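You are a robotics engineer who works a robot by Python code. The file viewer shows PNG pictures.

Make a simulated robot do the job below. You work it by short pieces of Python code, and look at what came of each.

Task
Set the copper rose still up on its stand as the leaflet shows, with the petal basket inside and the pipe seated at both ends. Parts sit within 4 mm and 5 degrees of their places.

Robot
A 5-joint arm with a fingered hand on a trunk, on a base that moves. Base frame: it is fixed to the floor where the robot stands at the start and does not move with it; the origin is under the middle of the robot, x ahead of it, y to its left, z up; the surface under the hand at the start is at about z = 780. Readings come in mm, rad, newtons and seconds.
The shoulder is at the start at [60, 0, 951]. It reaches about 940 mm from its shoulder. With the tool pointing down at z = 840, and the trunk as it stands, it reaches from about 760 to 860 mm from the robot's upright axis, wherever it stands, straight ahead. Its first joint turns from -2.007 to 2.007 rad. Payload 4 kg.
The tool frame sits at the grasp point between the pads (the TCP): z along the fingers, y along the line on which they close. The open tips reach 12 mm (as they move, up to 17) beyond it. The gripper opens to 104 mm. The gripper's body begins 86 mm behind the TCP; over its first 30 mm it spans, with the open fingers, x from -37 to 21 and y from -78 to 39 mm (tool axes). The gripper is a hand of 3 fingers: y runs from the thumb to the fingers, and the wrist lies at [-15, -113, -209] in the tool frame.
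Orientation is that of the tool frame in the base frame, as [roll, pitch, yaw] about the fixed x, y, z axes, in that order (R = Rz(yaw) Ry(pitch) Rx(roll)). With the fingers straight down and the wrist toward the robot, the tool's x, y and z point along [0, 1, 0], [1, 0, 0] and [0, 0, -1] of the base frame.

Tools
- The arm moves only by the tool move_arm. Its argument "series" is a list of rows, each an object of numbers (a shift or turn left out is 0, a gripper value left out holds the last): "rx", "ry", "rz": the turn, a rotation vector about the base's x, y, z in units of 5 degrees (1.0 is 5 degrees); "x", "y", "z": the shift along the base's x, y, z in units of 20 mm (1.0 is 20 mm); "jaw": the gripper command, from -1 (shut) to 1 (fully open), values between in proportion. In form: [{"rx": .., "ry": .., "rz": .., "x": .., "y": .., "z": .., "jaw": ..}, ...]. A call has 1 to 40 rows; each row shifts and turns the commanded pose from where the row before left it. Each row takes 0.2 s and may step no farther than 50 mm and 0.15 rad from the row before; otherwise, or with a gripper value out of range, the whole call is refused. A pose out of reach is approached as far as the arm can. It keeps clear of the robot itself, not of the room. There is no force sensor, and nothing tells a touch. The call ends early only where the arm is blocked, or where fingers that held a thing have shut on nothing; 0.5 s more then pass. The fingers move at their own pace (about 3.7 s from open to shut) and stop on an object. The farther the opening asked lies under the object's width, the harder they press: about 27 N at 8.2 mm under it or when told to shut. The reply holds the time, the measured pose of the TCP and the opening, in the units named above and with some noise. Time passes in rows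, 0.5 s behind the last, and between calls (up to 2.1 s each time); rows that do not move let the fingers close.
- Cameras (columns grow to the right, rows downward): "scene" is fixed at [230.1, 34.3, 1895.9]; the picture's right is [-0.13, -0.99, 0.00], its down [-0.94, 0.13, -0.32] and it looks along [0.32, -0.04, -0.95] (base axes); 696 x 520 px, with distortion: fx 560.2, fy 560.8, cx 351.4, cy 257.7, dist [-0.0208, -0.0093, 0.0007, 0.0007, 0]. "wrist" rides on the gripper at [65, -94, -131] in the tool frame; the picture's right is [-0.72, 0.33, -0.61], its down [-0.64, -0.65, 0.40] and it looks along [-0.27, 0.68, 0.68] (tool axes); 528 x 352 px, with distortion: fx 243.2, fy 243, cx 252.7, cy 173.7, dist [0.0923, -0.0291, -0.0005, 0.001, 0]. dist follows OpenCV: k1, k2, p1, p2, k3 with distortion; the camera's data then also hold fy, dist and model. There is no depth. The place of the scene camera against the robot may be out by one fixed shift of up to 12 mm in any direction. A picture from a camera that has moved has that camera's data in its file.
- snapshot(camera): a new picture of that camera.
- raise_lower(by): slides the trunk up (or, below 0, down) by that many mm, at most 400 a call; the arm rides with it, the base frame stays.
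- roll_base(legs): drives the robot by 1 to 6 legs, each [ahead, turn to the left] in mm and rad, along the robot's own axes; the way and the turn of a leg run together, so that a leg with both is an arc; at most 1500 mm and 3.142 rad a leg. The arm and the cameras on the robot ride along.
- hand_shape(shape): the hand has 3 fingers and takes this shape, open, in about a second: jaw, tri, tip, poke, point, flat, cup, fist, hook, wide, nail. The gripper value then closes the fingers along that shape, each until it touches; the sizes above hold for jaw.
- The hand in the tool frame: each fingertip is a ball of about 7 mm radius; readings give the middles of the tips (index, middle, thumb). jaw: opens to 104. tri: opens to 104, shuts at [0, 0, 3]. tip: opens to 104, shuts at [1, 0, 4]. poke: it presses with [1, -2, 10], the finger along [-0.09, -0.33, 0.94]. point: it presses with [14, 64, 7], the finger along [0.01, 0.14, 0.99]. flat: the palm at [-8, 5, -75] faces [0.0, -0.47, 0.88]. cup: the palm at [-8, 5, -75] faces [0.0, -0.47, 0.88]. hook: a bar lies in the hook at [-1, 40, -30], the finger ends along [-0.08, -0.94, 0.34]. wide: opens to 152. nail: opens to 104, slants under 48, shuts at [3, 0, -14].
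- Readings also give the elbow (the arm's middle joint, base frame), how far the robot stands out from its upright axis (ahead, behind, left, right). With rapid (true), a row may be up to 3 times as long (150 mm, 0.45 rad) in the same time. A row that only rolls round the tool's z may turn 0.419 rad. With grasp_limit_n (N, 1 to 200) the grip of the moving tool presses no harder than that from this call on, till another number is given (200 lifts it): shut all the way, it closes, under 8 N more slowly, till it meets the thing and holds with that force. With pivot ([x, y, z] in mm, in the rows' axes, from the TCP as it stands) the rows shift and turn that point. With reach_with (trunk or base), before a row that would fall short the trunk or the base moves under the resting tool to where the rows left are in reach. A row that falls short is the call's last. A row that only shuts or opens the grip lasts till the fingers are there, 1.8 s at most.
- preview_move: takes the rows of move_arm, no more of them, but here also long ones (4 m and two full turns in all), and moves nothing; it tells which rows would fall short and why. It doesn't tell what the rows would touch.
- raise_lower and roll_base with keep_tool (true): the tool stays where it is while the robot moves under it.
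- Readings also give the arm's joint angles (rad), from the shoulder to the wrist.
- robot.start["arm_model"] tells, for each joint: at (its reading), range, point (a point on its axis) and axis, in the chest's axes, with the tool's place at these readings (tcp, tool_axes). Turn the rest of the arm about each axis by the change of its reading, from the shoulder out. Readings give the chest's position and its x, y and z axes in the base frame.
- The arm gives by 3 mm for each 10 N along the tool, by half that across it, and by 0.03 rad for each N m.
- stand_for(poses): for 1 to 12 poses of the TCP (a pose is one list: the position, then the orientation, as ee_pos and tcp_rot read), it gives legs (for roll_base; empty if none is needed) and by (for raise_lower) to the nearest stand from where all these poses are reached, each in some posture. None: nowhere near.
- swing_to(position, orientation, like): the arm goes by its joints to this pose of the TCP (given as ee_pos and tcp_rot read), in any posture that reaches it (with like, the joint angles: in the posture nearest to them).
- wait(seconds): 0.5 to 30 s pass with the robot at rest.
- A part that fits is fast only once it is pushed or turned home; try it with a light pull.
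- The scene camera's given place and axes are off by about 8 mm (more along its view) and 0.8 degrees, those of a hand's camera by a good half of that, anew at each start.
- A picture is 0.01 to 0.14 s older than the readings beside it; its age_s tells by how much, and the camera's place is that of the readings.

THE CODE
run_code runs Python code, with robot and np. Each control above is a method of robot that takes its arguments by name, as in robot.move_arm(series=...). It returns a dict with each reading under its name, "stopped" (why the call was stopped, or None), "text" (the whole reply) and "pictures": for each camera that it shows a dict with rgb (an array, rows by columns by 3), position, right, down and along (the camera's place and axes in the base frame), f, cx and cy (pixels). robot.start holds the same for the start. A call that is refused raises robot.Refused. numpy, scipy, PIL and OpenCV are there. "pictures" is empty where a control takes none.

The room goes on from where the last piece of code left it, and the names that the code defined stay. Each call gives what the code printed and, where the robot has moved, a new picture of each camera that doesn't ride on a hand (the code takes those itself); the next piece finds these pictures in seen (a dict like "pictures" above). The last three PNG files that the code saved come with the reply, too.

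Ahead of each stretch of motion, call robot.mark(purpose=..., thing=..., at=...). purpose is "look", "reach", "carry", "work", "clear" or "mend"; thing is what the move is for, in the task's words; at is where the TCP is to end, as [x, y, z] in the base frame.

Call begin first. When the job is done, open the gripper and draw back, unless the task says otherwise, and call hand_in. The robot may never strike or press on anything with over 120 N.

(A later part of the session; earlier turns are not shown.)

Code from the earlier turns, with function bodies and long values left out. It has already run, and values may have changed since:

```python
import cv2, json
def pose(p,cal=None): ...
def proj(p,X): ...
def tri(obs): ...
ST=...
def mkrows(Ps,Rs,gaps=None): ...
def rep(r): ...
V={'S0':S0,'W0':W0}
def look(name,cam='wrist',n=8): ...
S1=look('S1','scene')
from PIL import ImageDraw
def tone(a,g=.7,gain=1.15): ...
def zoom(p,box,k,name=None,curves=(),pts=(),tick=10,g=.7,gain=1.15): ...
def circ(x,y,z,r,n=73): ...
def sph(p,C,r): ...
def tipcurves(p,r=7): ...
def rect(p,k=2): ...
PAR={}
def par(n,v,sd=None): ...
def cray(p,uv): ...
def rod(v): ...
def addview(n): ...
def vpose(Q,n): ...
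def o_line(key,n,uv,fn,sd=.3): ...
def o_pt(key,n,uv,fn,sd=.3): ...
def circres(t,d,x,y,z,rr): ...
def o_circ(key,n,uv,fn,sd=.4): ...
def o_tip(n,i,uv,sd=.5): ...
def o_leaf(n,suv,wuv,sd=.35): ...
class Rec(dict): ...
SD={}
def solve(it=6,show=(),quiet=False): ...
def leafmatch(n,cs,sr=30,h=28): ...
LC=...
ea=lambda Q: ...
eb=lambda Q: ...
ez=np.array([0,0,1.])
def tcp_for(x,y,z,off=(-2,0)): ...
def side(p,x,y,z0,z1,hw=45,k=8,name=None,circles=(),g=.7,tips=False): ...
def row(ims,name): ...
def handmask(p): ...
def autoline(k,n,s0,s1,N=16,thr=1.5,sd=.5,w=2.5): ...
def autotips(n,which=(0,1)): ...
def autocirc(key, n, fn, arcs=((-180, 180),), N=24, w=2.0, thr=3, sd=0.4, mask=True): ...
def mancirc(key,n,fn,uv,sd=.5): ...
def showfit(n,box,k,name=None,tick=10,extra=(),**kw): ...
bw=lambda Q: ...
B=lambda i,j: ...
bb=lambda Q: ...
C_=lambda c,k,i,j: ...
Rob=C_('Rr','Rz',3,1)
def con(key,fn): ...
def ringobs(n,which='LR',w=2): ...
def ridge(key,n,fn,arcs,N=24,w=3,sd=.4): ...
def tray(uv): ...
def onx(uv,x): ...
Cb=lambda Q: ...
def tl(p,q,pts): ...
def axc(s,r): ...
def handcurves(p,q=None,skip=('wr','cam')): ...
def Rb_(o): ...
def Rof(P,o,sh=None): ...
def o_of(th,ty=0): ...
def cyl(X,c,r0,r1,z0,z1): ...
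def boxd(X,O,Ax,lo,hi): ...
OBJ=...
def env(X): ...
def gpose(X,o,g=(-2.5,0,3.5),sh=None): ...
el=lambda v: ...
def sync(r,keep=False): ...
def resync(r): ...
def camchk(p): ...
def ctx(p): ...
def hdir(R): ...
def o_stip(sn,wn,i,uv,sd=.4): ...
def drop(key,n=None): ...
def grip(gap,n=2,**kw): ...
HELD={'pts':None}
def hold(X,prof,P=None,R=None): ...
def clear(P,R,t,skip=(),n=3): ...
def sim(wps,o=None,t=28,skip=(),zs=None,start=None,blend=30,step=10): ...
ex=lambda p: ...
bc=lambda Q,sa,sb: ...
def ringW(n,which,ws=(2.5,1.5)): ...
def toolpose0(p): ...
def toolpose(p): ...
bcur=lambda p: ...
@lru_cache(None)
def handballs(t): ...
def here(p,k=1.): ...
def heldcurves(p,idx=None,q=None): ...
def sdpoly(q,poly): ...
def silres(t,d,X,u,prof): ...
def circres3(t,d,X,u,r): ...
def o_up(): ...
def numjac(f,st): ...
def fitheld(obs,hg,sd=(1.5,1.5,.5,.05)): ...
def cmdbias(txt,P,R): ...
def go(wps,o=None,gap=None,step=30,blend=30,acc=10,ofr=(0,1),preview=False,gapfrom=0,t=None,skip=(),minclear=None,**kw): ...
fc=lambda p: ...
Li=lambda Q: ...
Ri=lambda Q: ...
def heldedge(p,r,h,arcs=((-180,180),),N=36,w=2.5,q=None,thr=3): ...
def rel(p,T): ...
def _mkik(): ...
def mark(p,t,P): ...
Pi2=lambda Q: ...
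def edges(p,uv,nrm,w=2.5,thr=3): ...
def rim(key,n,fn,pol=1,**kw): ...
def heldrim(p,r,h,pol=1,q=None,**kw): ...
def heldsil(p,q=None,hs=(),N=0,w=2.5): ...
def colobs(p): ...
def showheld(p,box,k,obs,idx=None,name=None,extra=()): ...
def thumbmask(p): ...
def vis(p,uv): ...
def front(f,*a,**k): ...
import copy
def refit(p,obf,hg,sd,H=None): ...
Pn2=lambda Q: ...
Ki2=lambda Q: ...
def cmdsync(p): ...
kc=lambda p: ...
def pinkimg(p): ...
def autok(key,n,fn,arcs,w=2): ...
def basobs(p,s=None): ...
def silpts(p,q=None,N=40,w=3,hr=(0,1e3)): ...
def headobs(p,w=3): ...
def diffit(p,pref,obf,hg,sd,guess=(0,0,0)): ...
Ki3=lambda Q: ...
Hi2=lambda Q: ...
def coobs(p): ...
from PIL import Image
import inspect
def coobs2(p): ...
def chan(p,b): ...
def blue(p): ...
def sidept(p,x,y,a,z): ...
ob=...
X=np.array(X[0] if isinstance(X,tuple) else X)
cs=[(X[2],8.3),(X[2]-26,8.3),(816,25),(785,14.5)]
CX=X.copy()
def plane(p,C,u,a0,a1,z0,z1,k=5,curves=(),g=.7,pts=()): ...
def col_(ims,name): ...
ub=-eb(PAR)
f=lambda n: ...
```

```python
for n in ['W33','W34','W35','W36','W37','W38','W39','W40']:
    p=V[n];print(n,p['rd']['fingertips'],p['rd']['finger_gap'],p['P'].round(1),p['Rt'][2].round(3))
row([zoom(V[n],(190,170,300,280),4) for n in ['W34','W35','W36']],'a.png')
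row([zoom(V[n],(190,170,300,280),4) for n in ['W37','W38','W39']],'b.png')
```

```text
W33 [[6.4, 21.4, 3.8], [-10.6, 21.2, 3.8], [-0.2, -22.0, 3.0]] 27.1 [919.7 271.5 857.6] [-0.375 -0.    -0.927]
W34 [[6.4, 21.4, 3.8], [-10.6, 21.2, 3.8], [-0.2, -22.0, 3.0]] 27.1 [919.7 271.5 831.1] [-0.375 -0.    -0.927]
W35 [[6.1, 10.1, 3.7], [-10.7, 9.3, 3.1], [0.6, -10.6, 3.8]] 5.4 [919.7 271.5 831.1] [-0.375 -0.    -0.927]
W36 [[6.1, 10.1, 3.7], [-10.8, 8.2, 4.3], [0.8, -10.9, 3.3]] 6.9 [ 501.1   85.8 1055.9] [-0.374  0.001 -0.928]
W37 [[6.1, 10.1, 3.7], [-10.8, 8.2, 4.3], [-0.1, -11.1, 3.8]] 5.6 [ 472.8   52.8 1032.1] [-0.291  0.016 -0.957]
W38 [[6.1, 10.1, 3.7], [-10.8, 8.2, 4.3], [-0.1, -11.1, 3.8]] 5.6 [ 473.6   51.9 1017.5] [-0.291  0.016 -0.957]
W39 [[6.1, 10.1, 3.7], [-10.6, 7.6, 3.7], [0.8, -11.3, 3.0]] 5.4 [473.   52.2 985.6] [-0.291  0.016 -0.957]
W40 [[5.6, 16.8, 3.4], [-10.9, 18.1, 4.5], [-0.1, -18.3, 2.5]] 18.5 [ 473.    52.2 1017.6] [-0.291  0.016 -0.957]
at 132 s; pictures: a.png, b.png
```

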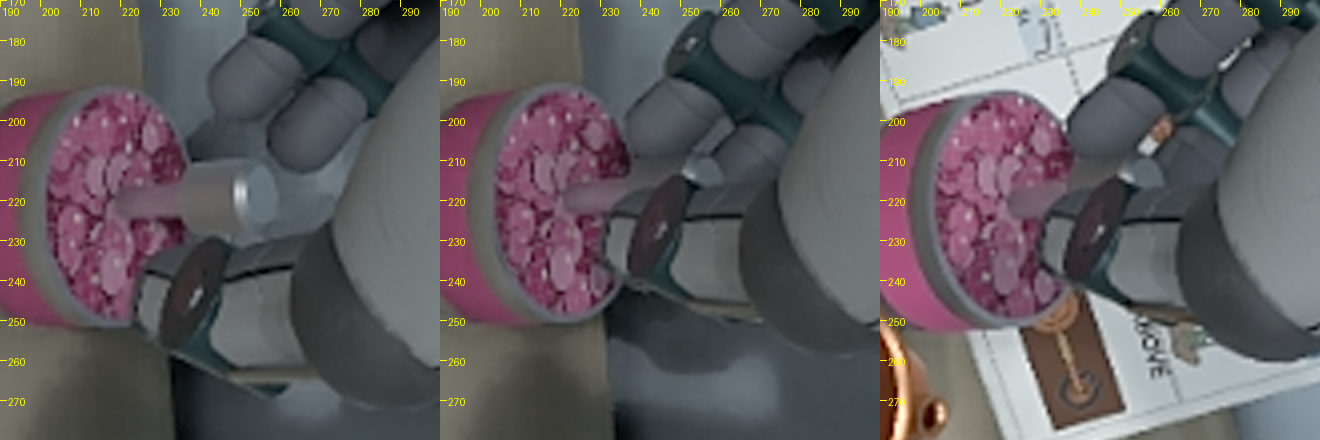

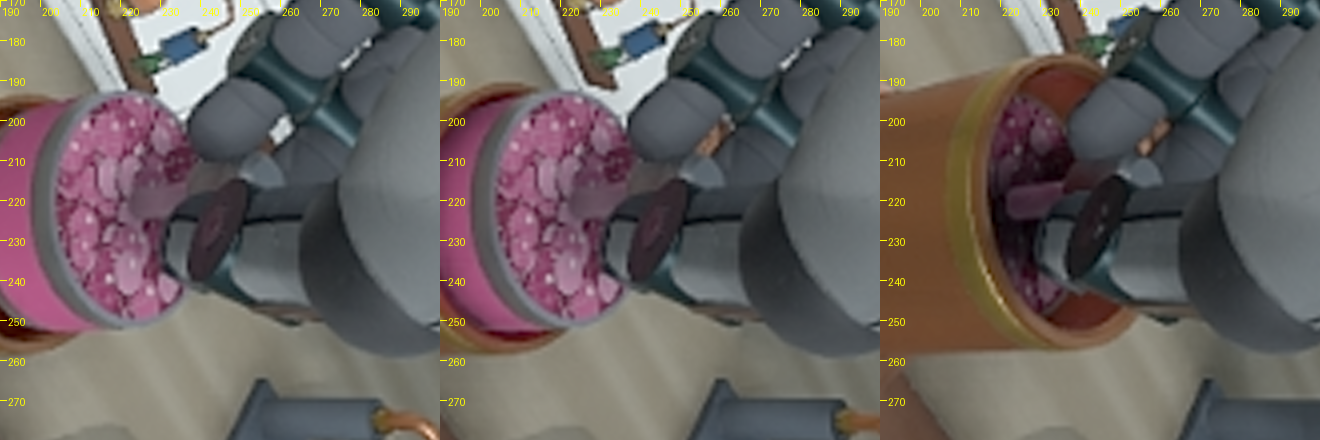

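```python
OBJ['cooler']=(PAR['Rr'].copy(),26.3,29.6,881,950.6)
OBJ['coil']=(CX[:2].copy(),0,24.8,780,878);OBJ['coilsock']=(CX[:2].copy(),0,8.3,878,904.4)
PC=np.array([588,-340,0.])
def seg(X,a,b):
    d=b-a;s=np.clip((X-a)@d/(d@d),0,1);return np.linalg.norm(X-a-s[:,None]*d,axis=1)
CAPS={'pipe':[(PC+ub*a0+ez*z0,PC+ub*a1+ez*z1,r) for a0,z0,a1,z1,r in [(71,857,71,880,4),(71,880,60,884,4),(60,884,-68,863,4),(-68,863,-80,850,4),(-80,850,-80,800,4),(-30,870,20,878,7.5)]],
      'posts':[(PC+ub*71+ez*780,PC+ub*71+ez*850,10),(PC-ub*80+ez*780,PC-ub*80+ez*793,10)]}
env0=env
def env(X):
    D=env0(X)
    for k,v in CAPS.items(): D[k]=np.min([seg(X,a,b)-r for a,b,r in v],axis=0)
    return D
mark('clear','blue cooler',ST['P']+[0,0,40])
r=grip(72,1);HELD['pts']=None
oC=[-.02,0];gC=(-2.3,.4,3.6);Pc,Rc=gpose(CX-[0,0,12],oC,gC);print(Pc)
wp=[ST['P']+[0,0,48],Pc+[0,0,72],Pc]
Ps,Rs=go(wp,o=oC,gap=36,gapfrom=.2,blend=[22,40],step=30,acc=7,preview=True,t=43)
for p,r_ in zip(Ps,Rs): print(p.round(0),clear(p,r_,43,(),1),clear(p,r_,25,(),2))
```

```text
t 133.3 stop None ee [442.8, -96.7, 936.1] err [-1.2 -1.1 -1.7] rerr [0.    0.003 0.001] gap 73.6 
 tips [[6.4, 43.3, 3.8], [-11.7, 42.7, 3.9], [1.6, -44.0, 3.5]] q [0.586, 0.442, 0.0, 2.208, 0.0, -0.15, -0.003] chest [7.3, 228.3, 1150.8]
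[ 525.821 -284.448  896.019]
rows 15 clearance (5.3, 'cooler', 'thumb', 0) q [ 0.346  1.469 -0.149] [0.904 2.216 0.189] | every row is in reach | bias [-1.1  0.2 -0.6]
[444. -96. 941.] [(5.3, 'cooler', 'thumb')] [(-9.8, 'cooler', 'thumb'), (49.8, 'ringR', 'idx')]
[444. -96. 951.] [(5.4, 'cooler', 'thumb')] [(-7.8, 'cooler', 'mid'), (59.8, 'ringR', 'idx')]
[444. -96. 968.] [(11.3, 'cooler', 'thumb')] [(6.3, 'cooler', 'idx'), (76.1, 'ringR', 'idx')]
[ 449. -108.  984.] [(22.2, 'cooler', 'thumb')] [(23.7, 'cooler', 'idx'), (92.3, 'ringR', 'idx')]
[ 460. -134.  982.] [(22.1, 'cooler', 'thumb')] [(21.2, 'cooler', 'thumb'), (90.7, 'ringR', 'thumb')]
[ 472. -160.  980.] [(18.6, 'cooler', 'thumb')] [(24.2, 'cooler', 'thumb'), (89.2, 'ringR', 'thumb')]
[ 483. -186.  977.] [(31.1, 'cooler', 'thumb')] [(44.1, 'cooler', 'thumb'), (93.6, 'coilsock', 'mid')]
[ 494. -212.  975.] [(54.3, 'cooler', 'thumb')] [(66.6, 'cooler', 'thumb'), (73.4, 'coilsock', 'mid')]
[ 506. -238.  972.] [(57.8, 'coilsock', 'mid')] [(59.5, 'coilsock', 'mid'), (84.0, 'coil', 'mid')]
[ 517. -264.  967.] [(54.4, 'coilsock', 'mid')] [(52.7, 'coilsock', 'mid'), (79.0, 'coil', 'idx')]
[ 524. -281.  948.] [(44.7, 'coilsock', 'mid')] [(36.0, 'coilsock', 'mid'), (59.2, 'coil', 'thumb')]
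[ 526. -284.  926.] [(32.6, 'coilsock', 'thumb')] [(17.9, 'coilsock', 'thumb'), (36.7, 'coil', 'thumb')]
[ 526. -284.  910.] [(26.3, 'coil', 'thumb')] [(10.6, 'coilsock', 'thumb'), (20.4, 'coil', 'thumb')]
[ 526. -284.  900.] [(18.8, 'coil', 'thumb')] [(10.5, 'coil', 'thumb'), (10.5, 'coilsock', 'thumb')]
[ 526. -284.  896.] [(16.5, 'coil', 'thumb')] [(6.9, 'coil', 'thumb'), (10.5, 'coilsock', 'thumb')]
at 133 s; pictures: scene
```

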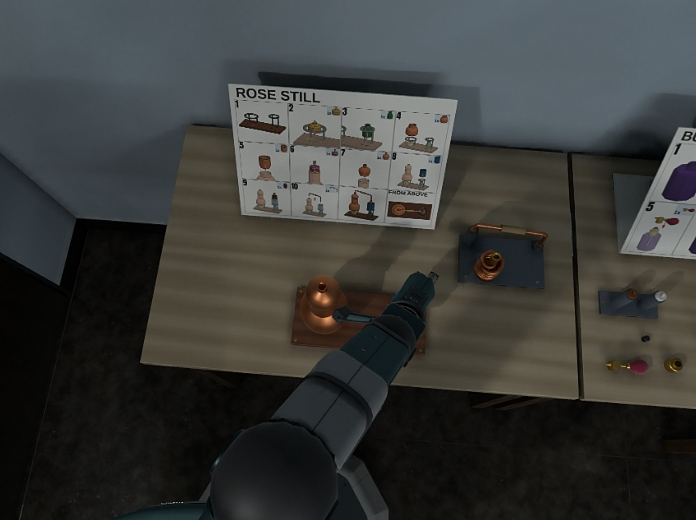

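```python
W54=look('W54');addview('W54')
mark('reach','copper coil',Pc)
r=go(wp,o=oC,gap=36,gapfrom=.2,blend=[22,40],step=30,acc=7,t=43,minclear=4)
print(r['elbow'])
W55=look('W55');addview('W55')
S55=look('S55','scene')
row([zoom(W54,(130,140,310,300),4),zoom(W55,(0,0,528,352),1.8,tick=50)],'a.png')
```

```text
rows 15 clearance (5.3, 'cooler', 'thumb', 0) q [ 0.346  1.469 -0.149] [0.904 2.216 0.189] | every row is in reach | bias [-1.1  0.2 -0.6]
t 136.7 stop None ee [525.9, -283.4, 894.6] err [ 0.1  1.  -1.4] rerr [0.003 0.001 0.003] gap 36.9 
 tips [[5.5, 25.3, 4.2], [-10.8, 25.4, 3.7], [-0.4, -25.5, 2.2]] q [0.709, 0.906, 0.0, 1.464, 0.0, 0.105, 0.0] chest [7.4, 228.2, 1150.9]
[258.2, -0.5, 1330.9]
at 137 s; pictures: scene, a.png
```

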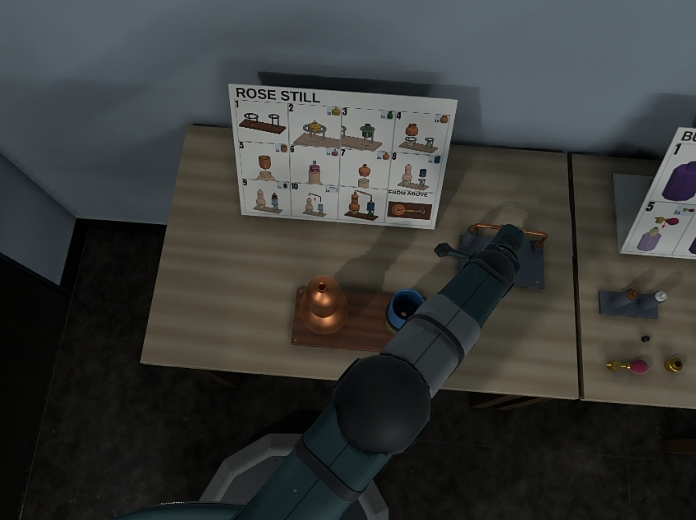

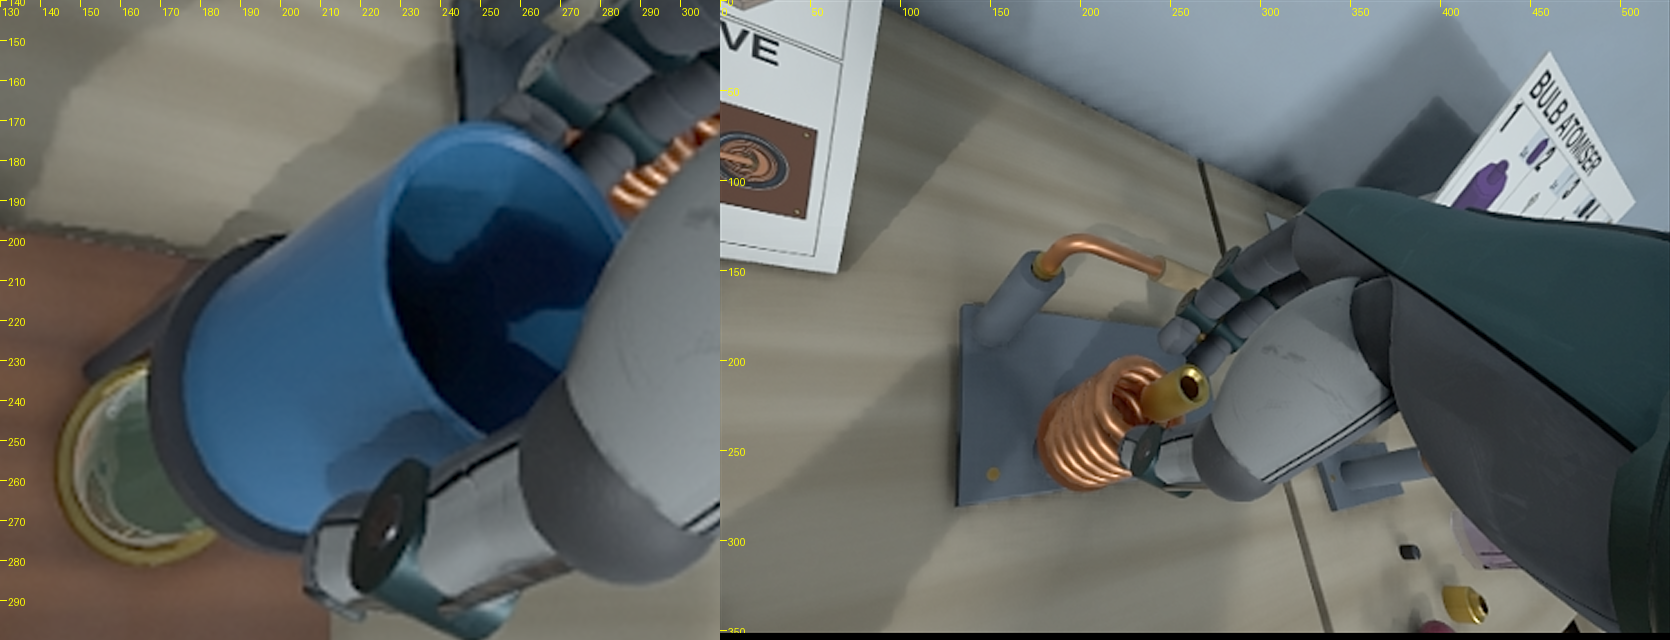

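```python
par('cx',CX);par('cxr',[8.3,4.3])
for n,a,z in [('W21',3.7,899.7),('W22',3.7,900),('W18',4.3,902.7),('W17',3.3,902.7),('W16',4.4,901.5),('W32',7.7,901),('W12',3.8,904.8)]:
    o_pt('cx',n,sidept(V[n],532,-292,a,z),lambda Q:Q['cx'],.3)
print(leafmatch('W55',LC,8),leafmatch('W54',LC,8));solve(it=4,quiet=True)
cur=[proj(W55,circ(CX[0],CX[1],z,r)) for z,r in [(904.4,8.3),(902.5,4.3),(878,8.3),(818,24.8)]]
row([zoom(W55,(165,185,285,285),6,curves=cur),zoom(W55,(120,110,270,210),6)],'a.png');here(W55,0)
```

```text
0 6
pos bias [ 0.84  2.35 -0.25] rot [-0.001  0.     0.003]
at 137 s; pictures: a.png
```

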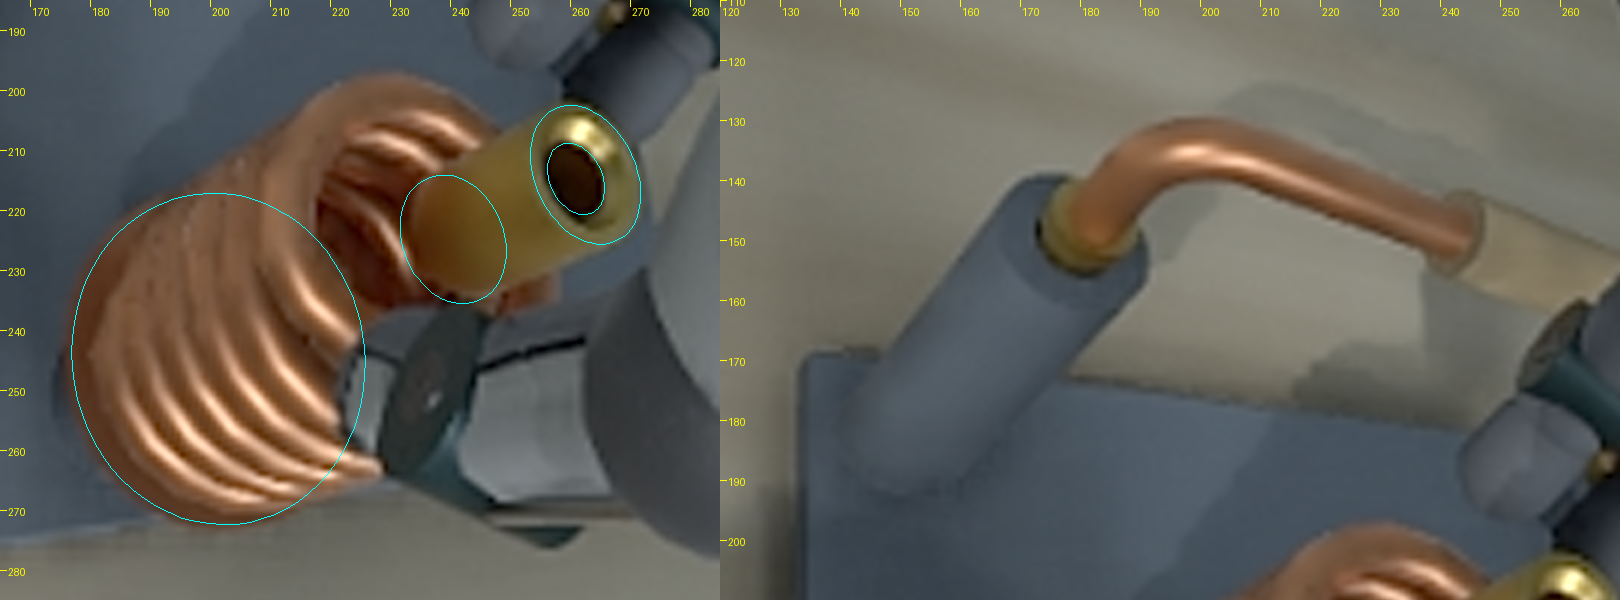

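```python
cxo=lambda Q:(*Q['cx'],Q['cxr'][0])
par('cxb',[902.6,4.5],[1,1]);cxi=lambda Q:(*Q['cx'][:2],*Q['cxb'])
par('cxd',[818,24.8],[3,1]);cxd=lambda Q:(*Q['cx'][:2],*Q['cxd'])
for w in (2,1.3):
    print(front(autocirc,'cxo','W55',cxo,[(95,265)],w=w,N=30),front(rim,'cxi','W55',cxi,w=w),front(autocirc,'cxd','W55',cxd,[(-70,70)],w=w,N=36))
    for n in ['W21','W22']: autocirc('cxd',n,cxd,[(-85,85)],w=w,N=36);autocirc('cxo',n,cxo,[(95,265)],w=w,N=20)
    for n in ['W18','W17','W41']: autocirc('cxd',n,cxd,[(-85,85)],w=w,N=30)
    solve(it=4,quiet=True)
for k in ['cx','cxr','cxb','cxd']: print(k,PAR[k],SD[k])
here(W55,0);P,R=toolpose(W55);print(R.T@(PAR['cx']-[0,0,12]-P))
row([showfit('W55',(165,185,285,285),6),showfit('W22',(200,60,310,160),6)],'a.png')
```

```text
12 24 14
11 24 14
cx [ 524.12  -286.024  904.343] [0.267 0.479 0.3  ]
cxr [8.212 4.3  ] [   0.16 1000.  ]
cxb [902.813   4.611] [0.346 0.074]
cxd [818.891  25.187] [0.373 0.127]
pos bias [ 0.68  1.94 -0.18] rot [-0.001  0.001  0.003]
[-4.096  1.01   3.518]
at 137 s; pictures: a.png
```

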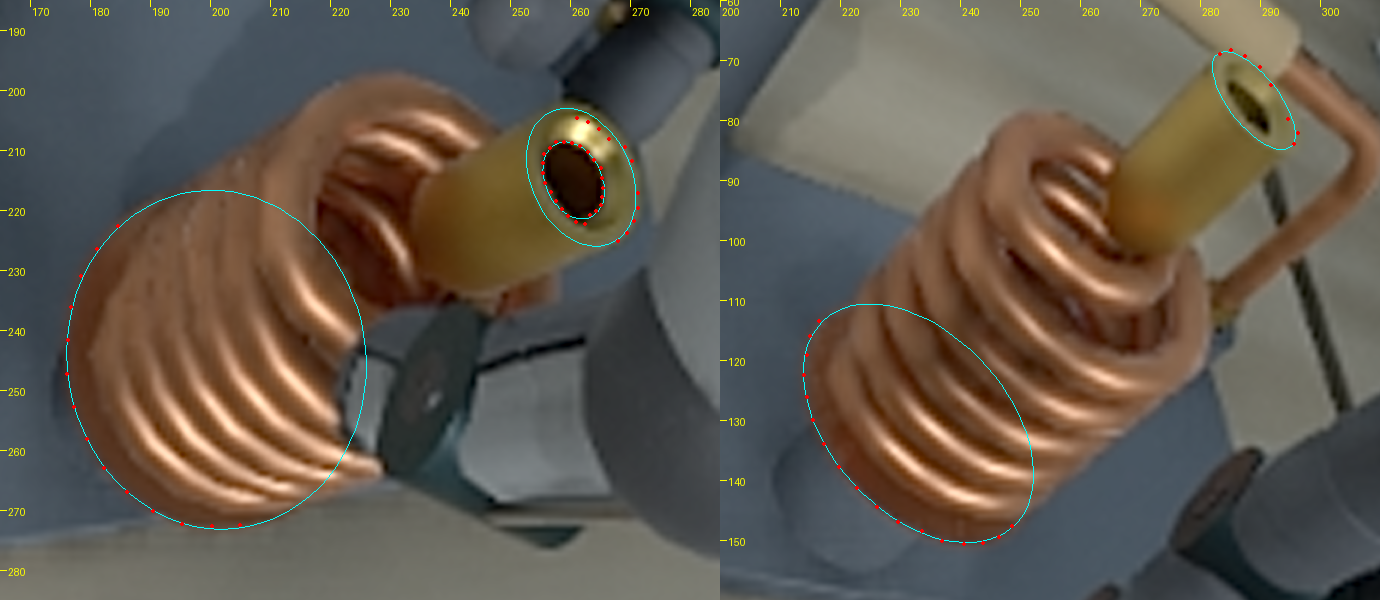

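```python
CX=PAR['cx'].copy()
dP=R@[-1.8,.5,0];dP[2]=0
mark('reach','copper coil',ST['P']+dP)
rows=mkrows([ST['P']+dP],[Rof(ST['P']+dP,ST['o'])],[0])+[{'jaw':-1.}]
r=robot.move_arm(series=rows,grasp_limit_n=15);ST['P']=ST['P']+dP;ST['R']=Rof(ST['P'],ST['o']);rep(r)
W56=look('W56');addview('W56');here(W56,0)
# coil profile from the disc's rim (h=0) : tail below is assumed
cprof=[(0,-32),(4,-32),(4,-4),(21,-4),(25.2,0),(23.3,1),(23.3,56),(8.25,59),(8.25,85.45),(4.6,83.9)]
hold([CX[0],CX[1],PAR['cxd'][0]],cprof,*toolpose(W56));H0=copy.deepcopy(HELD)
row([zoom(W55,(165,175,285,285),6),zoom(W56,(165,175,285,285),6,curves=heldcurves(W56,[4,7,8,9]))],'a.png')
```

```text
t 137.6 stop None ee [525.1, -286.3, 895.1] err [ 0.3 -0.3 -0.9] rerr [-0.     0.001  0.005] gap 21.4 
 tips [[5.8, 13.5, 4.7], [-10.9, 16.6, 3.8], [-0.5, -18.2, 3.0]] q [0.712, 0.908, 0.0, 1.463, 0.0, 0.106, -0.003] chest [7.3, 228.3, 1150.9]
pos bias [-0.87  1.98  0.64] rot [0.    0.001 0.003]
at 138 s; pictures: scene, a.png
```

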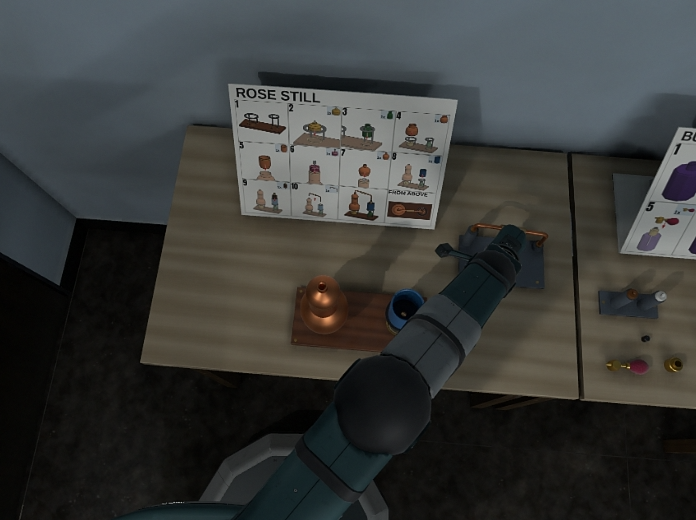

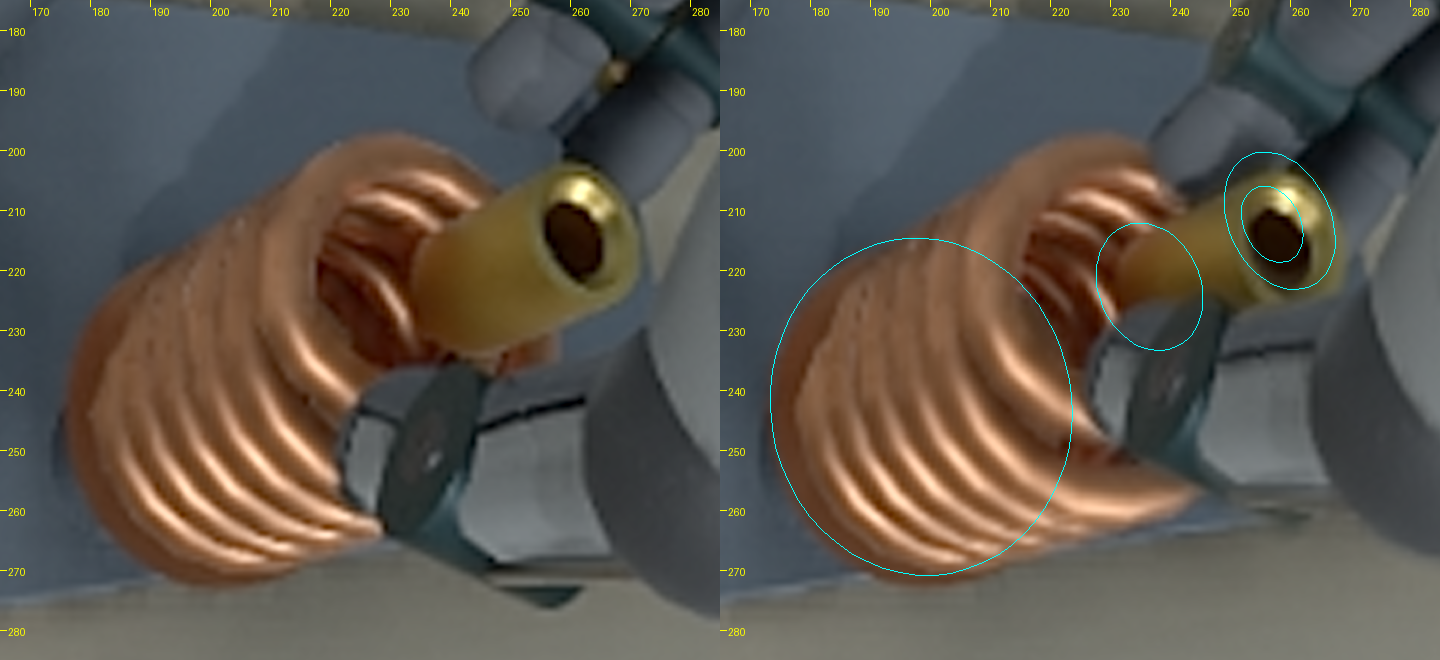

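```python
W57=look('W57');addview('W57');here(W57,0);print(W57['rd']['fingertips'],W57['rd']['finger_gap'],W57['rd']['t'])
hold([CX[0],CX[1],PAR['cxd'][0]],cprof,*toolpose(W57));H0=copy.deepcopy(HELD)
row([zoom(W56,(165,175,285,285),6),zoom(W57,(165,175,285,285),6,curves=heldcurves(W57,[4,7,8,9]))],'a.png')
```

```text
pos bias [-0.87  1.99  0.65] rot [0.    0.001 0.003]
[[5.8, 13.5, 4.7], [-10.9, 16.6, 3.8], [-0.5, -18.2, 3.0]] 21.4 137.6
at 138 s; pictures: a.png
```

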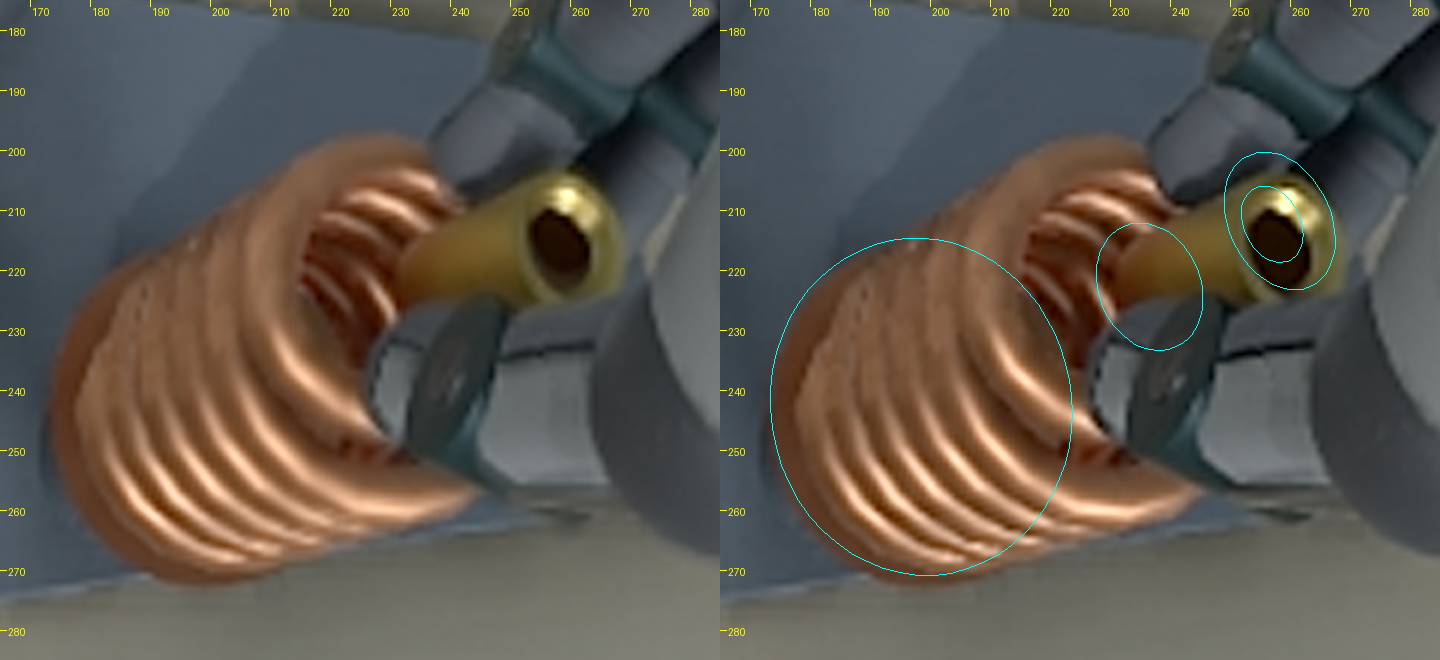

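```python
r=grip(0,2,grasp_limit_n=15)
W57=look('W57');addview('W57');here(W57,0)
hold([CX[0],CX[1],PAR['cxd'][0]],cprof,*toolpose(W57));H0=copy.deepcopy(HELD)
row([zoom(W56,(165,175,285,285),6),zoom(W57,(165,175,285,285),6,curves=heldcurves(W57,[4,7,8,9]))],'a.png')
```

```text
t 138.7 stop None ee [525.1, -286.3, 895.2] err [ 0.3 -0.3 -0.8] rerr [-0.     0.001  0.005] gap 10.9 
 tips [[5.4, 8.5, 4.3], [-11.0, 7.8, 3.8], [1.0, -17.4, 2.8]] q [0.712, 0.908, 0.0, 1.463, 0.0, 0.106, -0.003] chest [7.3, 228.3, 1150.9]
pos bias [-0.85  1.98  0.66] rot [0.    0.001 0.003]
at 139 s; pictures: scene, a.png
```

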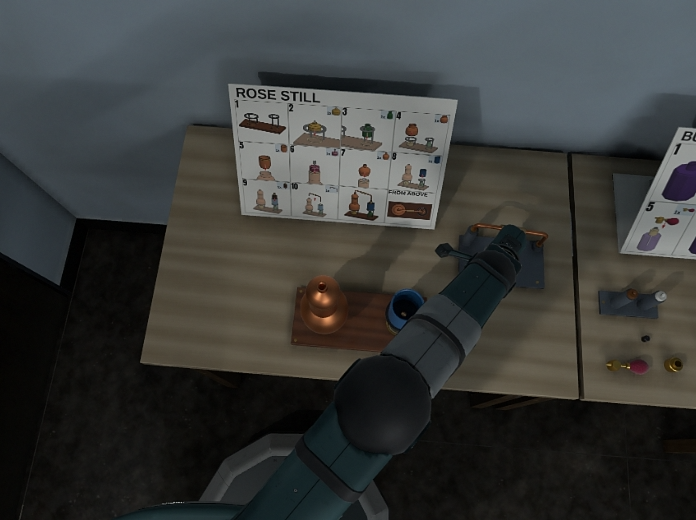

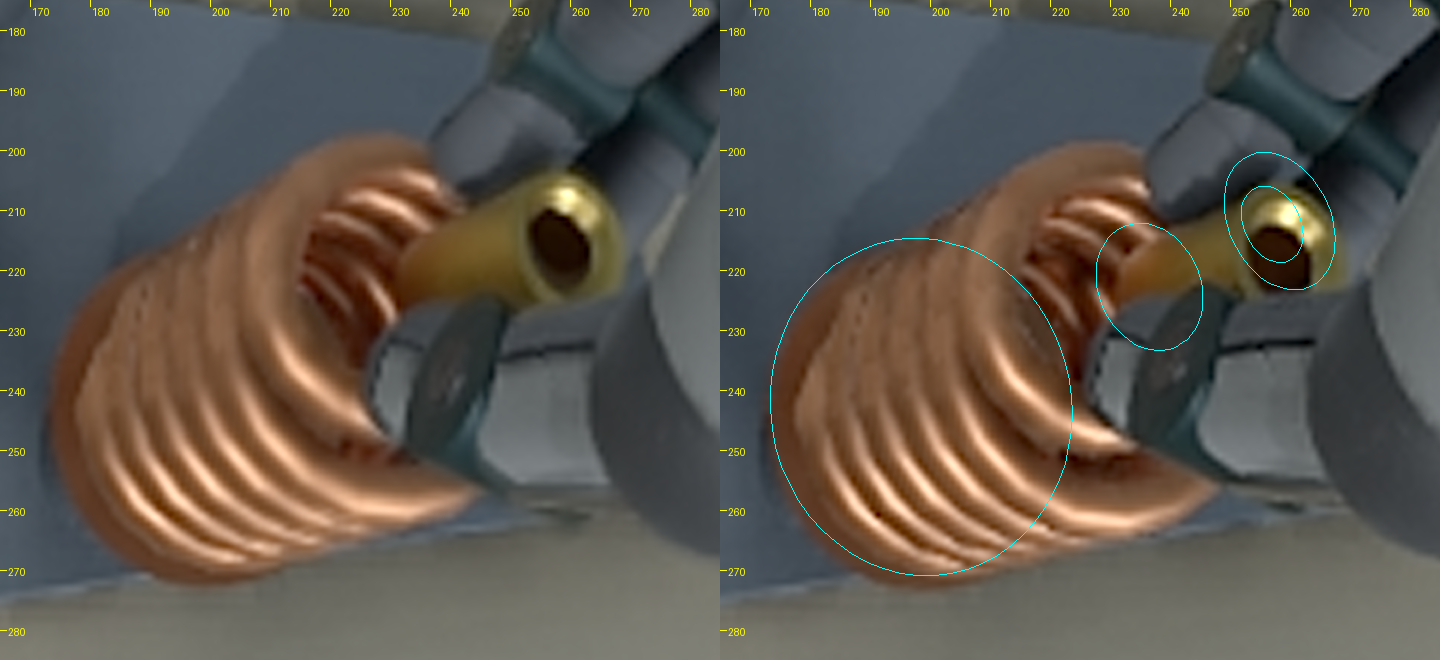

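```python
def cxobs(p): return [(p,p,(4.6,83.9),heldrim(p,4.6,83.9,w=2.5),.4),(p,p,(25.2,0),heldedge(p,25.2,0,[(-75,75)],w=2.5),.4),(p,p,(8.25,85.45),heldedge(p,8.25,85.45,[(100,260)],w=2),.6)]
def nudge(dtop,dbot=(0,0,0),h=85):
    top=HELD['g']+h*HELD['u']+dtop;g=HELD['g']+np.array(dbot,float);u=(top-g)/np.linalg.norm(top-g)
    HELD['pts']=(HELD['pts']-HELD['g'])@rod(np.cross(HELD['u'],u)).T+g;HELD['g']=g;HELD['u']=u
nudge([0,-5,0])
for _ in range(2): ob=refit(W57,cxobs,0,(3,3,1,.06))
P,R=toolpose(W57);print('disc',P+R@HELD['g']-CX*[1,1,0],'top',P+R@(HELD['g']+85.45*HELD['u'])-CX,'grasp pt tool',HELD['g']+73.5*HELD['u'])
showheld(W57,(165,175,285,285),8,ob,idx=[4,6,7,8,9],name='a.png',extra=tipcurves(W57))
```

```text
held shift [-0.621  1.172  0.134] lean deg [-0.441  2.649] dr [ 0.324 -0.017 -0.018] +- [0.44 0.52 0.98] [0.4 0.5] rms 1.74 g [-1.738 -1.046 77.651] u [-0.008 -0.027 -1.   ]
held shift [-0.553  1.442 -0.178] lean deg [-1.527  1.652] dr [ 0.219 -0.039 -0.618] +- [0.42 0.52 0.98] [0.4 0.4] rms 1.08 g [-1.67  -1.321 77.957] u [-0.027 -0.01  -1.   ]
held shift [-0.578  1.463 -0.017] lean deg [-1.581  1.742] dr [ 0.272  0.017 -0.521] +- [0.41 0.51 0.96] [0.4 0.4] rms 1.14 g [-1.696 -1.34  77.797] u [-0.028 -0.011 -1.   ]
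held shift [-0.594  1.457 -0.03 ] lean deg [-1.565  1.725] dr [ 0.247  0.021 -0.542] +- [0.42 0.51 0.96] [0.4 0.4] rms 1.15 g [-1.711 -1.334 77.809] u [-0.028 -0.011 -1.   ]
disc [ -1.405   0.709 818.861] top [-4.852  1.117 -0.103] grasp pt tool [-3.772 -2.133  4.343]
at 139 s; pictures: a.png
```

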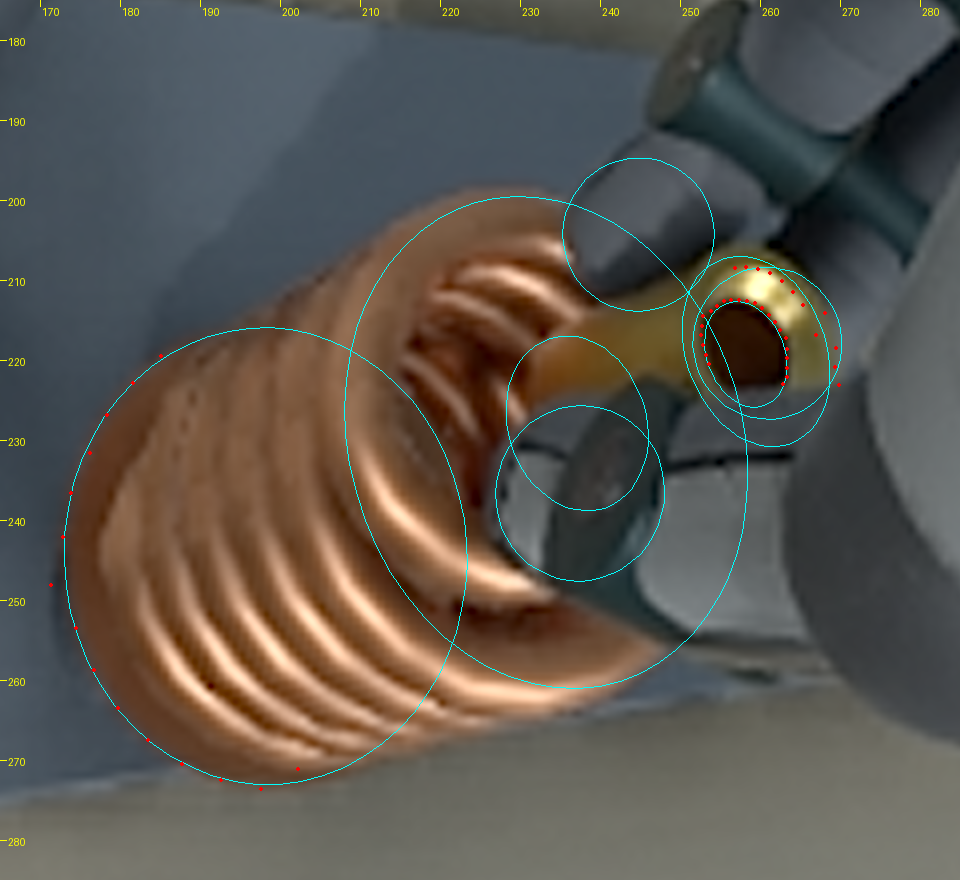

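```python
H0=copy.deepcopy(HELD)
addview('S55')
par('co2',[*PAR['Rr'],950.5],[3,3,.4]);co2=lambda Q:(*Q['co2'],26.3);co2o=lambda Q:(*Q['co2'],29.6)
for w in (2.5,1.5):
    autocirc('Rob','W54',Rob,[(-80,80)],w=w,N=36)
    print(front(rim,'co2','W54',co2,w=w,N=36),rim('co2','S55',co2,arcs=[(100,340)],w=w*.6,N=30,mask=False));solve(it=4,quiet=True)
print(PAR['co2'],SD['co2'],PAR['Rr'],PAR['hd2'],np.linalg.norm(PAR['hd2'][:2]-PAR['co2'][:2]))
row([showfit('W54',(150,160,300,290),5),showfit('S55',(375,275,440,340),10)],'a.png')
oU=o_up();print(oU)
T=PAR['co2'].copy();Pk,Rk=gpose(T,oU,HELD['g']);print(Pk)
for k in ['coil','coilsock']: OBJ.pop(k,None)
OBJ['coilholder']=(CX[:2].copy(),6,14.5,780,814)
wp=[ST['P']+[.8,-.5,75],[500,-228,Pk[2]+58],Pk+[0,0,58],Pk+[0,0,12]]
Ps,Rs=go(wp,o=oU,ofr=(.12,.8),blend=[35,70,30],step=30,acc=6,preview=True,skip=['table','coilholder'])
for p,r_ in zip(Ps,Rs): print(p.round(0),clear(p,r_,12,(),2))
```

```text
21 19
21 18
[442.586 -95.223 950.521] [0.243 0.291 0.312] [443.192 -94.465] [ 473.383   50.106 1029.241] 148.55595455213913
[ 0.01  -0.047]
[ 446.727  -93.567 1028.233]
rows 18 clearance (9.0, 'cooler', 'held', 17) q [0.151 1.468 0.109] [0.899 2.159 0.357] | every row is in reach | bias [-0.7  0.2 -0.6]
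[ 525. -286.  899.] [(0.3, 'coilholder', 'held'), (8.6, 'table', 'held')]
[ 525. -286.  908.] [(0.2, 'coilholder', 'held'), (17.3, 'table', 'held')]
[ 525. -286.  922.] [(0.0, 'coilholder', 'held'), (31.5, 'table', 'held')]
[ 525. -286.  942.] [(18.0, 'coilholder', 'held'), (44.8, 'pipe', 'held')]
[ 524. -283.  967.] [(42.9, 'coilholder', 'held'), (47.0, 'pipe', 'held')]
[ 520. -275.  994.] [(62.1, 'pipe', 'held'), (70.0, 'coilholder', 'held')]
[ 515. -262. 1019.] [(83.0, 'pipe', 'held'), (94.4, 'posts', 'held')]
[ 509. -248. 1044.] [(103.3, 'pipe', 'held'), (113.8, 'cooler', 'held')]
[ 501. -230. 1064.] [(99.1, 'cooler', 'held'), (126.5, 'pipe', 'held')]
[ 492. -207. 1078.] [(83.6, 'cooler', 'held'), (122.0, 'ringR', 'held')]
[ 481. -181. 1085.] [(65.5, 'cooler', 'held'), (110.3, 'ringR', 'held')]
[ 471. -154. 1086.] [(41.1, 'cooler', 'held'), (99.8, 'ringR', 'held')]
[ 460. -127. 1086.] [(26.1, 'cooler', 'held'), (95.8, 'ringR', 'held')]
[ 451. -105. 1082.] [(24.0, 'cooler', 'held'), (92.0, 'ringR', 'held')]
[ 447.  -95. 1066.] [(21.4, 'cooler', 'held'), (78.2, 'ringR', 'held')]
[ 447.  -94. 1052.] [(20.3, 'cooler', 'held'), (64.8, 'ringR', 'held')]
[ 447.  -94. 1043.] [(11.9, 'cooler', 'held'), (56.6, 'ringR', 'held')]
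[ 447.  -94. 1040.] [(9.0, 'cooler', 'held'), (53.6, 'ringR', 'held')]
at 139 s; pictures: scene, a.png
```

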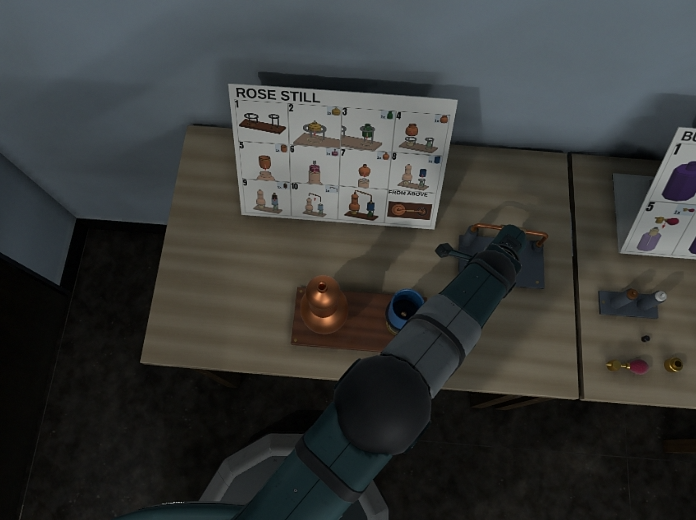

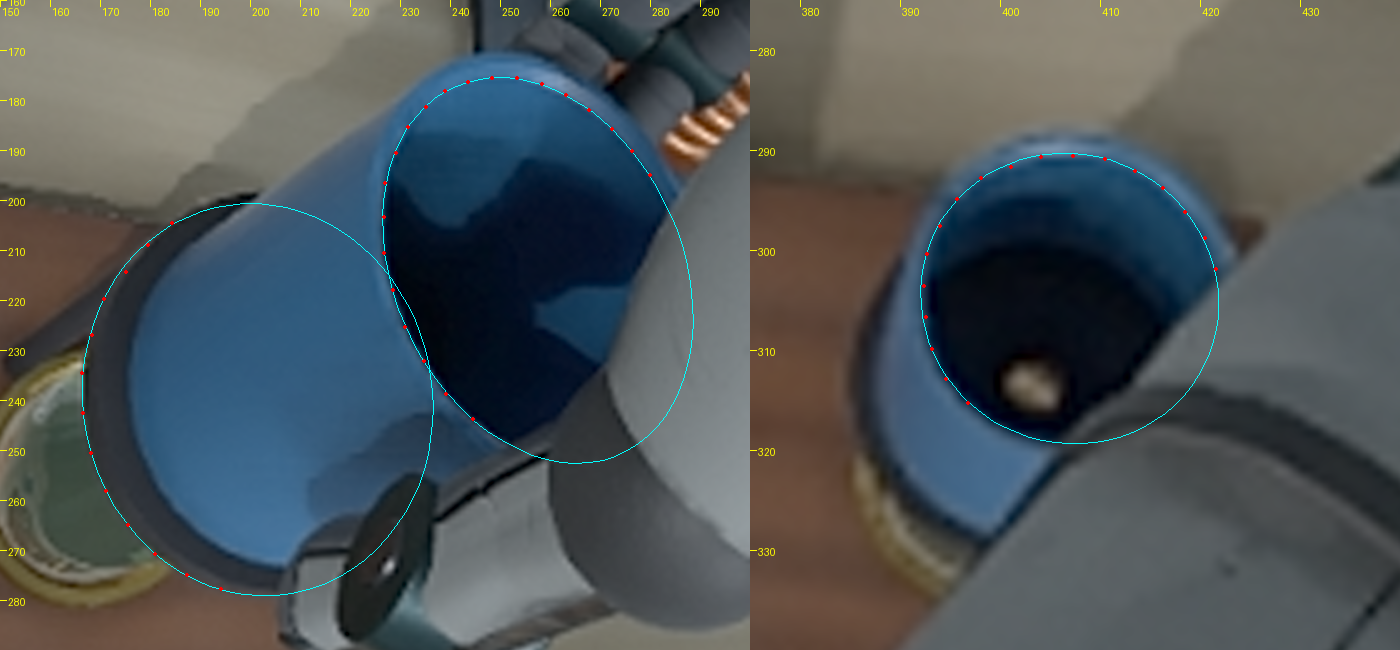

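```python
OBJ['cooler']=(PAR['co2'][:2].copy(),26.3,29.6,881,950.6)
mark('carry','copper coil',Pk-[0,0,63])
r=go(wp,o=oU,ofr=(.12,.8),blend=[35,70,30],step=30,acc=6,skip=['table','coilholder'],minclear=5)
W58=look('W58');addview('W58');print(leafmatch('W58',LC,8));solve(it=4,quiet=True);here(W58,0)
row([zoom(W58,(0,0,528,352),1.6,tick=50),zoom(W58,(130,175,285,295),5,curves=heldcurves(W58,[4,9])+[proj(W58,circ(*co2(PAR)))])],'a.png')
```

```text
rows 18 clearance (9.5, 'cooler', 'held', 17) q [0.151 1.468 0.109] [0.899 2.159 0.357] | every row is in reach | bias [-0.7  0.2 -0.6]
t 142.8 stop None ee [445.5, -93.1, 1041.9] err [-1.2  0.5  1.7] rerr [-0.001 -0.003 -0.001] gap 5.2 
 tips [[5.9, 3.8, 3.7], [-13.3, 6.7, 5.3], [0.9, -14.1, 1.7]] q [0.572, 0.199, 0.0, 2.157, 0.0, 0.148, -0.047] chest [7.5, 228.3, 1150.9]
12
pos bias [-0.58  0.67  1.57] rot [-0.    -0.001 -0.   ]
at 143 s; pictures: scene, a.png
```

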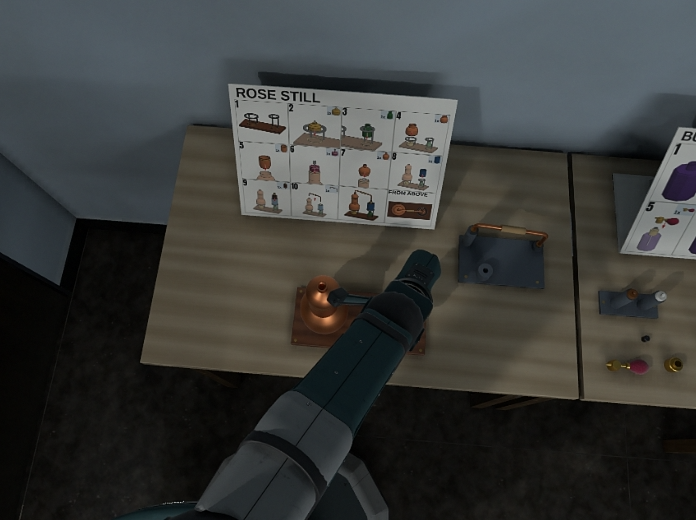

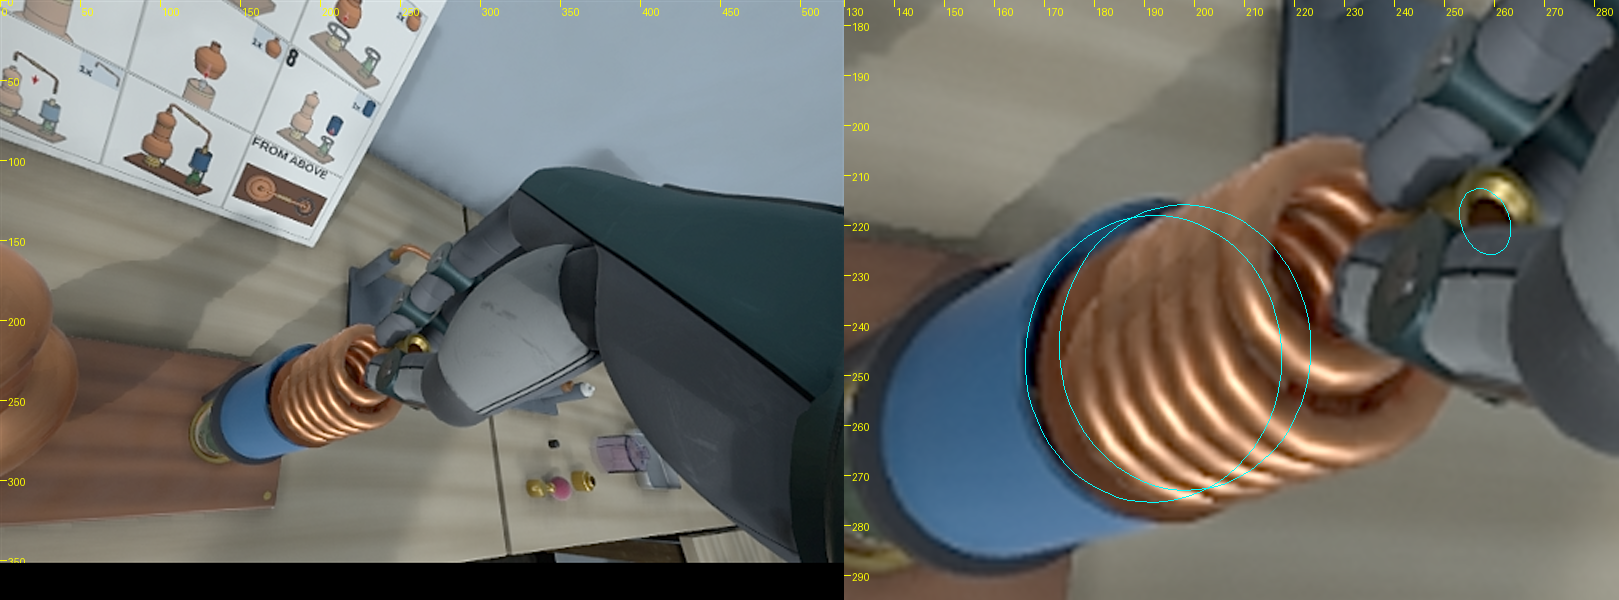

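```python
def red(p): return chan(p,np.clip((p['rgb'][...,0]-p['rgb'][...,2])*2.5,0,100))
def cxobs(p): return [(p,p,(4.6,83.9),heldrim(p,4.6,83.9,w=2.5),.4),(p,p,(25.2,0),heldedge(red(p),25.2,0,[(-75,85)],w=2.5),.4),(p,p,'sil',heldsil(red(p),hs=[(23.1,12,50,-1),(23.1,12,48,1)],w=3),.7)]
HELD.update(copy.deepcopy(H0));nudge([0,-1.5,0],[-1,-6.5,0])
for _ in range(3): ob=refit(W58,cxobs,73,(3,3,1.5,.08))
for w in (2,1.5):
    autocirc('Rob','W58',Rob,[(-70,70)],w=w,N=36);autocirc('co2b','W58',lambda Q:(*Q['co2'][:2],Q['Rz'][0],29.6),[(-70,70)],w=w,N=36);rim('co2','W58',co2,arcs=[(-70,10)],w=w,N=36);solve(it=4,quiet=True)
here(W58,0);print(PAR['co2']);d=rel(W58,PAR['co2']);print('grasp pt',HELD['g']+73.5*HELD['u'],o_up())
showheld(W58,(130,185,285,295),8,ob,idx=[4,6,8,9],name='a.png',extra=[proj(W58,circ(*co2(PAR)))])
```

```text
held shift [-0.688  1.908  0.937] lean deg [-1.258 -3.62 ] dr [ 0.196 -0.173  0.955] +- [0.87 1.13 1.57] [0.4 0.6] rms 0.58 g [-0.829 -7.855 76.756] u [-0.05   0.052 -0.997]
held shift [-0.718  1.957  0.99 ] lean deg [-1.359 -3.608] dr [ 0.211 -0.184  1.053] +- [0.9  1.17 1.6 ] [0.4 0.7] rms 0.59 g [-0.732 -7.889 76.698] u [-0.052  0.052 -0.997]
held shift [-0.706  1.903  0.945] lean deg [-1.323 -3.659] dr [ 0.169 -0.185  1.064] +- [0.88 1.16 1.58] [0.4 0.7] rms 0.59 g [-0.765 -7.899 76.741] u [-0.051  0.053 -0.997]
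held shift [-0.723  1.96   0.972] lean deg [-1.365 -3.606] dr [ 0.24  -0.189  1.049] +- [0.89 1.17 1.6 ] [0.4 0.7] rms 0.61 g [-0.729 -7.89  76.716] u [-0.052  0.052 -0.997]
held shift [-0.702  1.927  0.973] lean deg [-1.326 -3.643] dr [ 0.176 -0.183  1.055] +- [0.89 1.17 1.6 ] [0.4 0.7] rms 0.59 g [-0.758 -7.904 76.714] u [-0.051  0.053 -0.997]
held shift [-0.73   1.946  0.968] lean deg [-1.372 -3.618] dr [ 0.232 -0.188  1.049] +- [0.89 1.16 1.6 ] [0.4 0.7] rms 0.6 g [-0.728 -7.891 76.718] u [-0.052  0.052 -0.997]
pos bias [-0.52  0.76  1.54] rot [ 0.    -0.001 -0.001]
[442.618 -95.248 950.336]
held - target [-4.9   5.73 14.85] up [ 0.033 -0.059  0.998]
grasp pt [-4.54  -4.057  3.418] [-0.054 -0.081]
at 143 s; pictures: a.png
```

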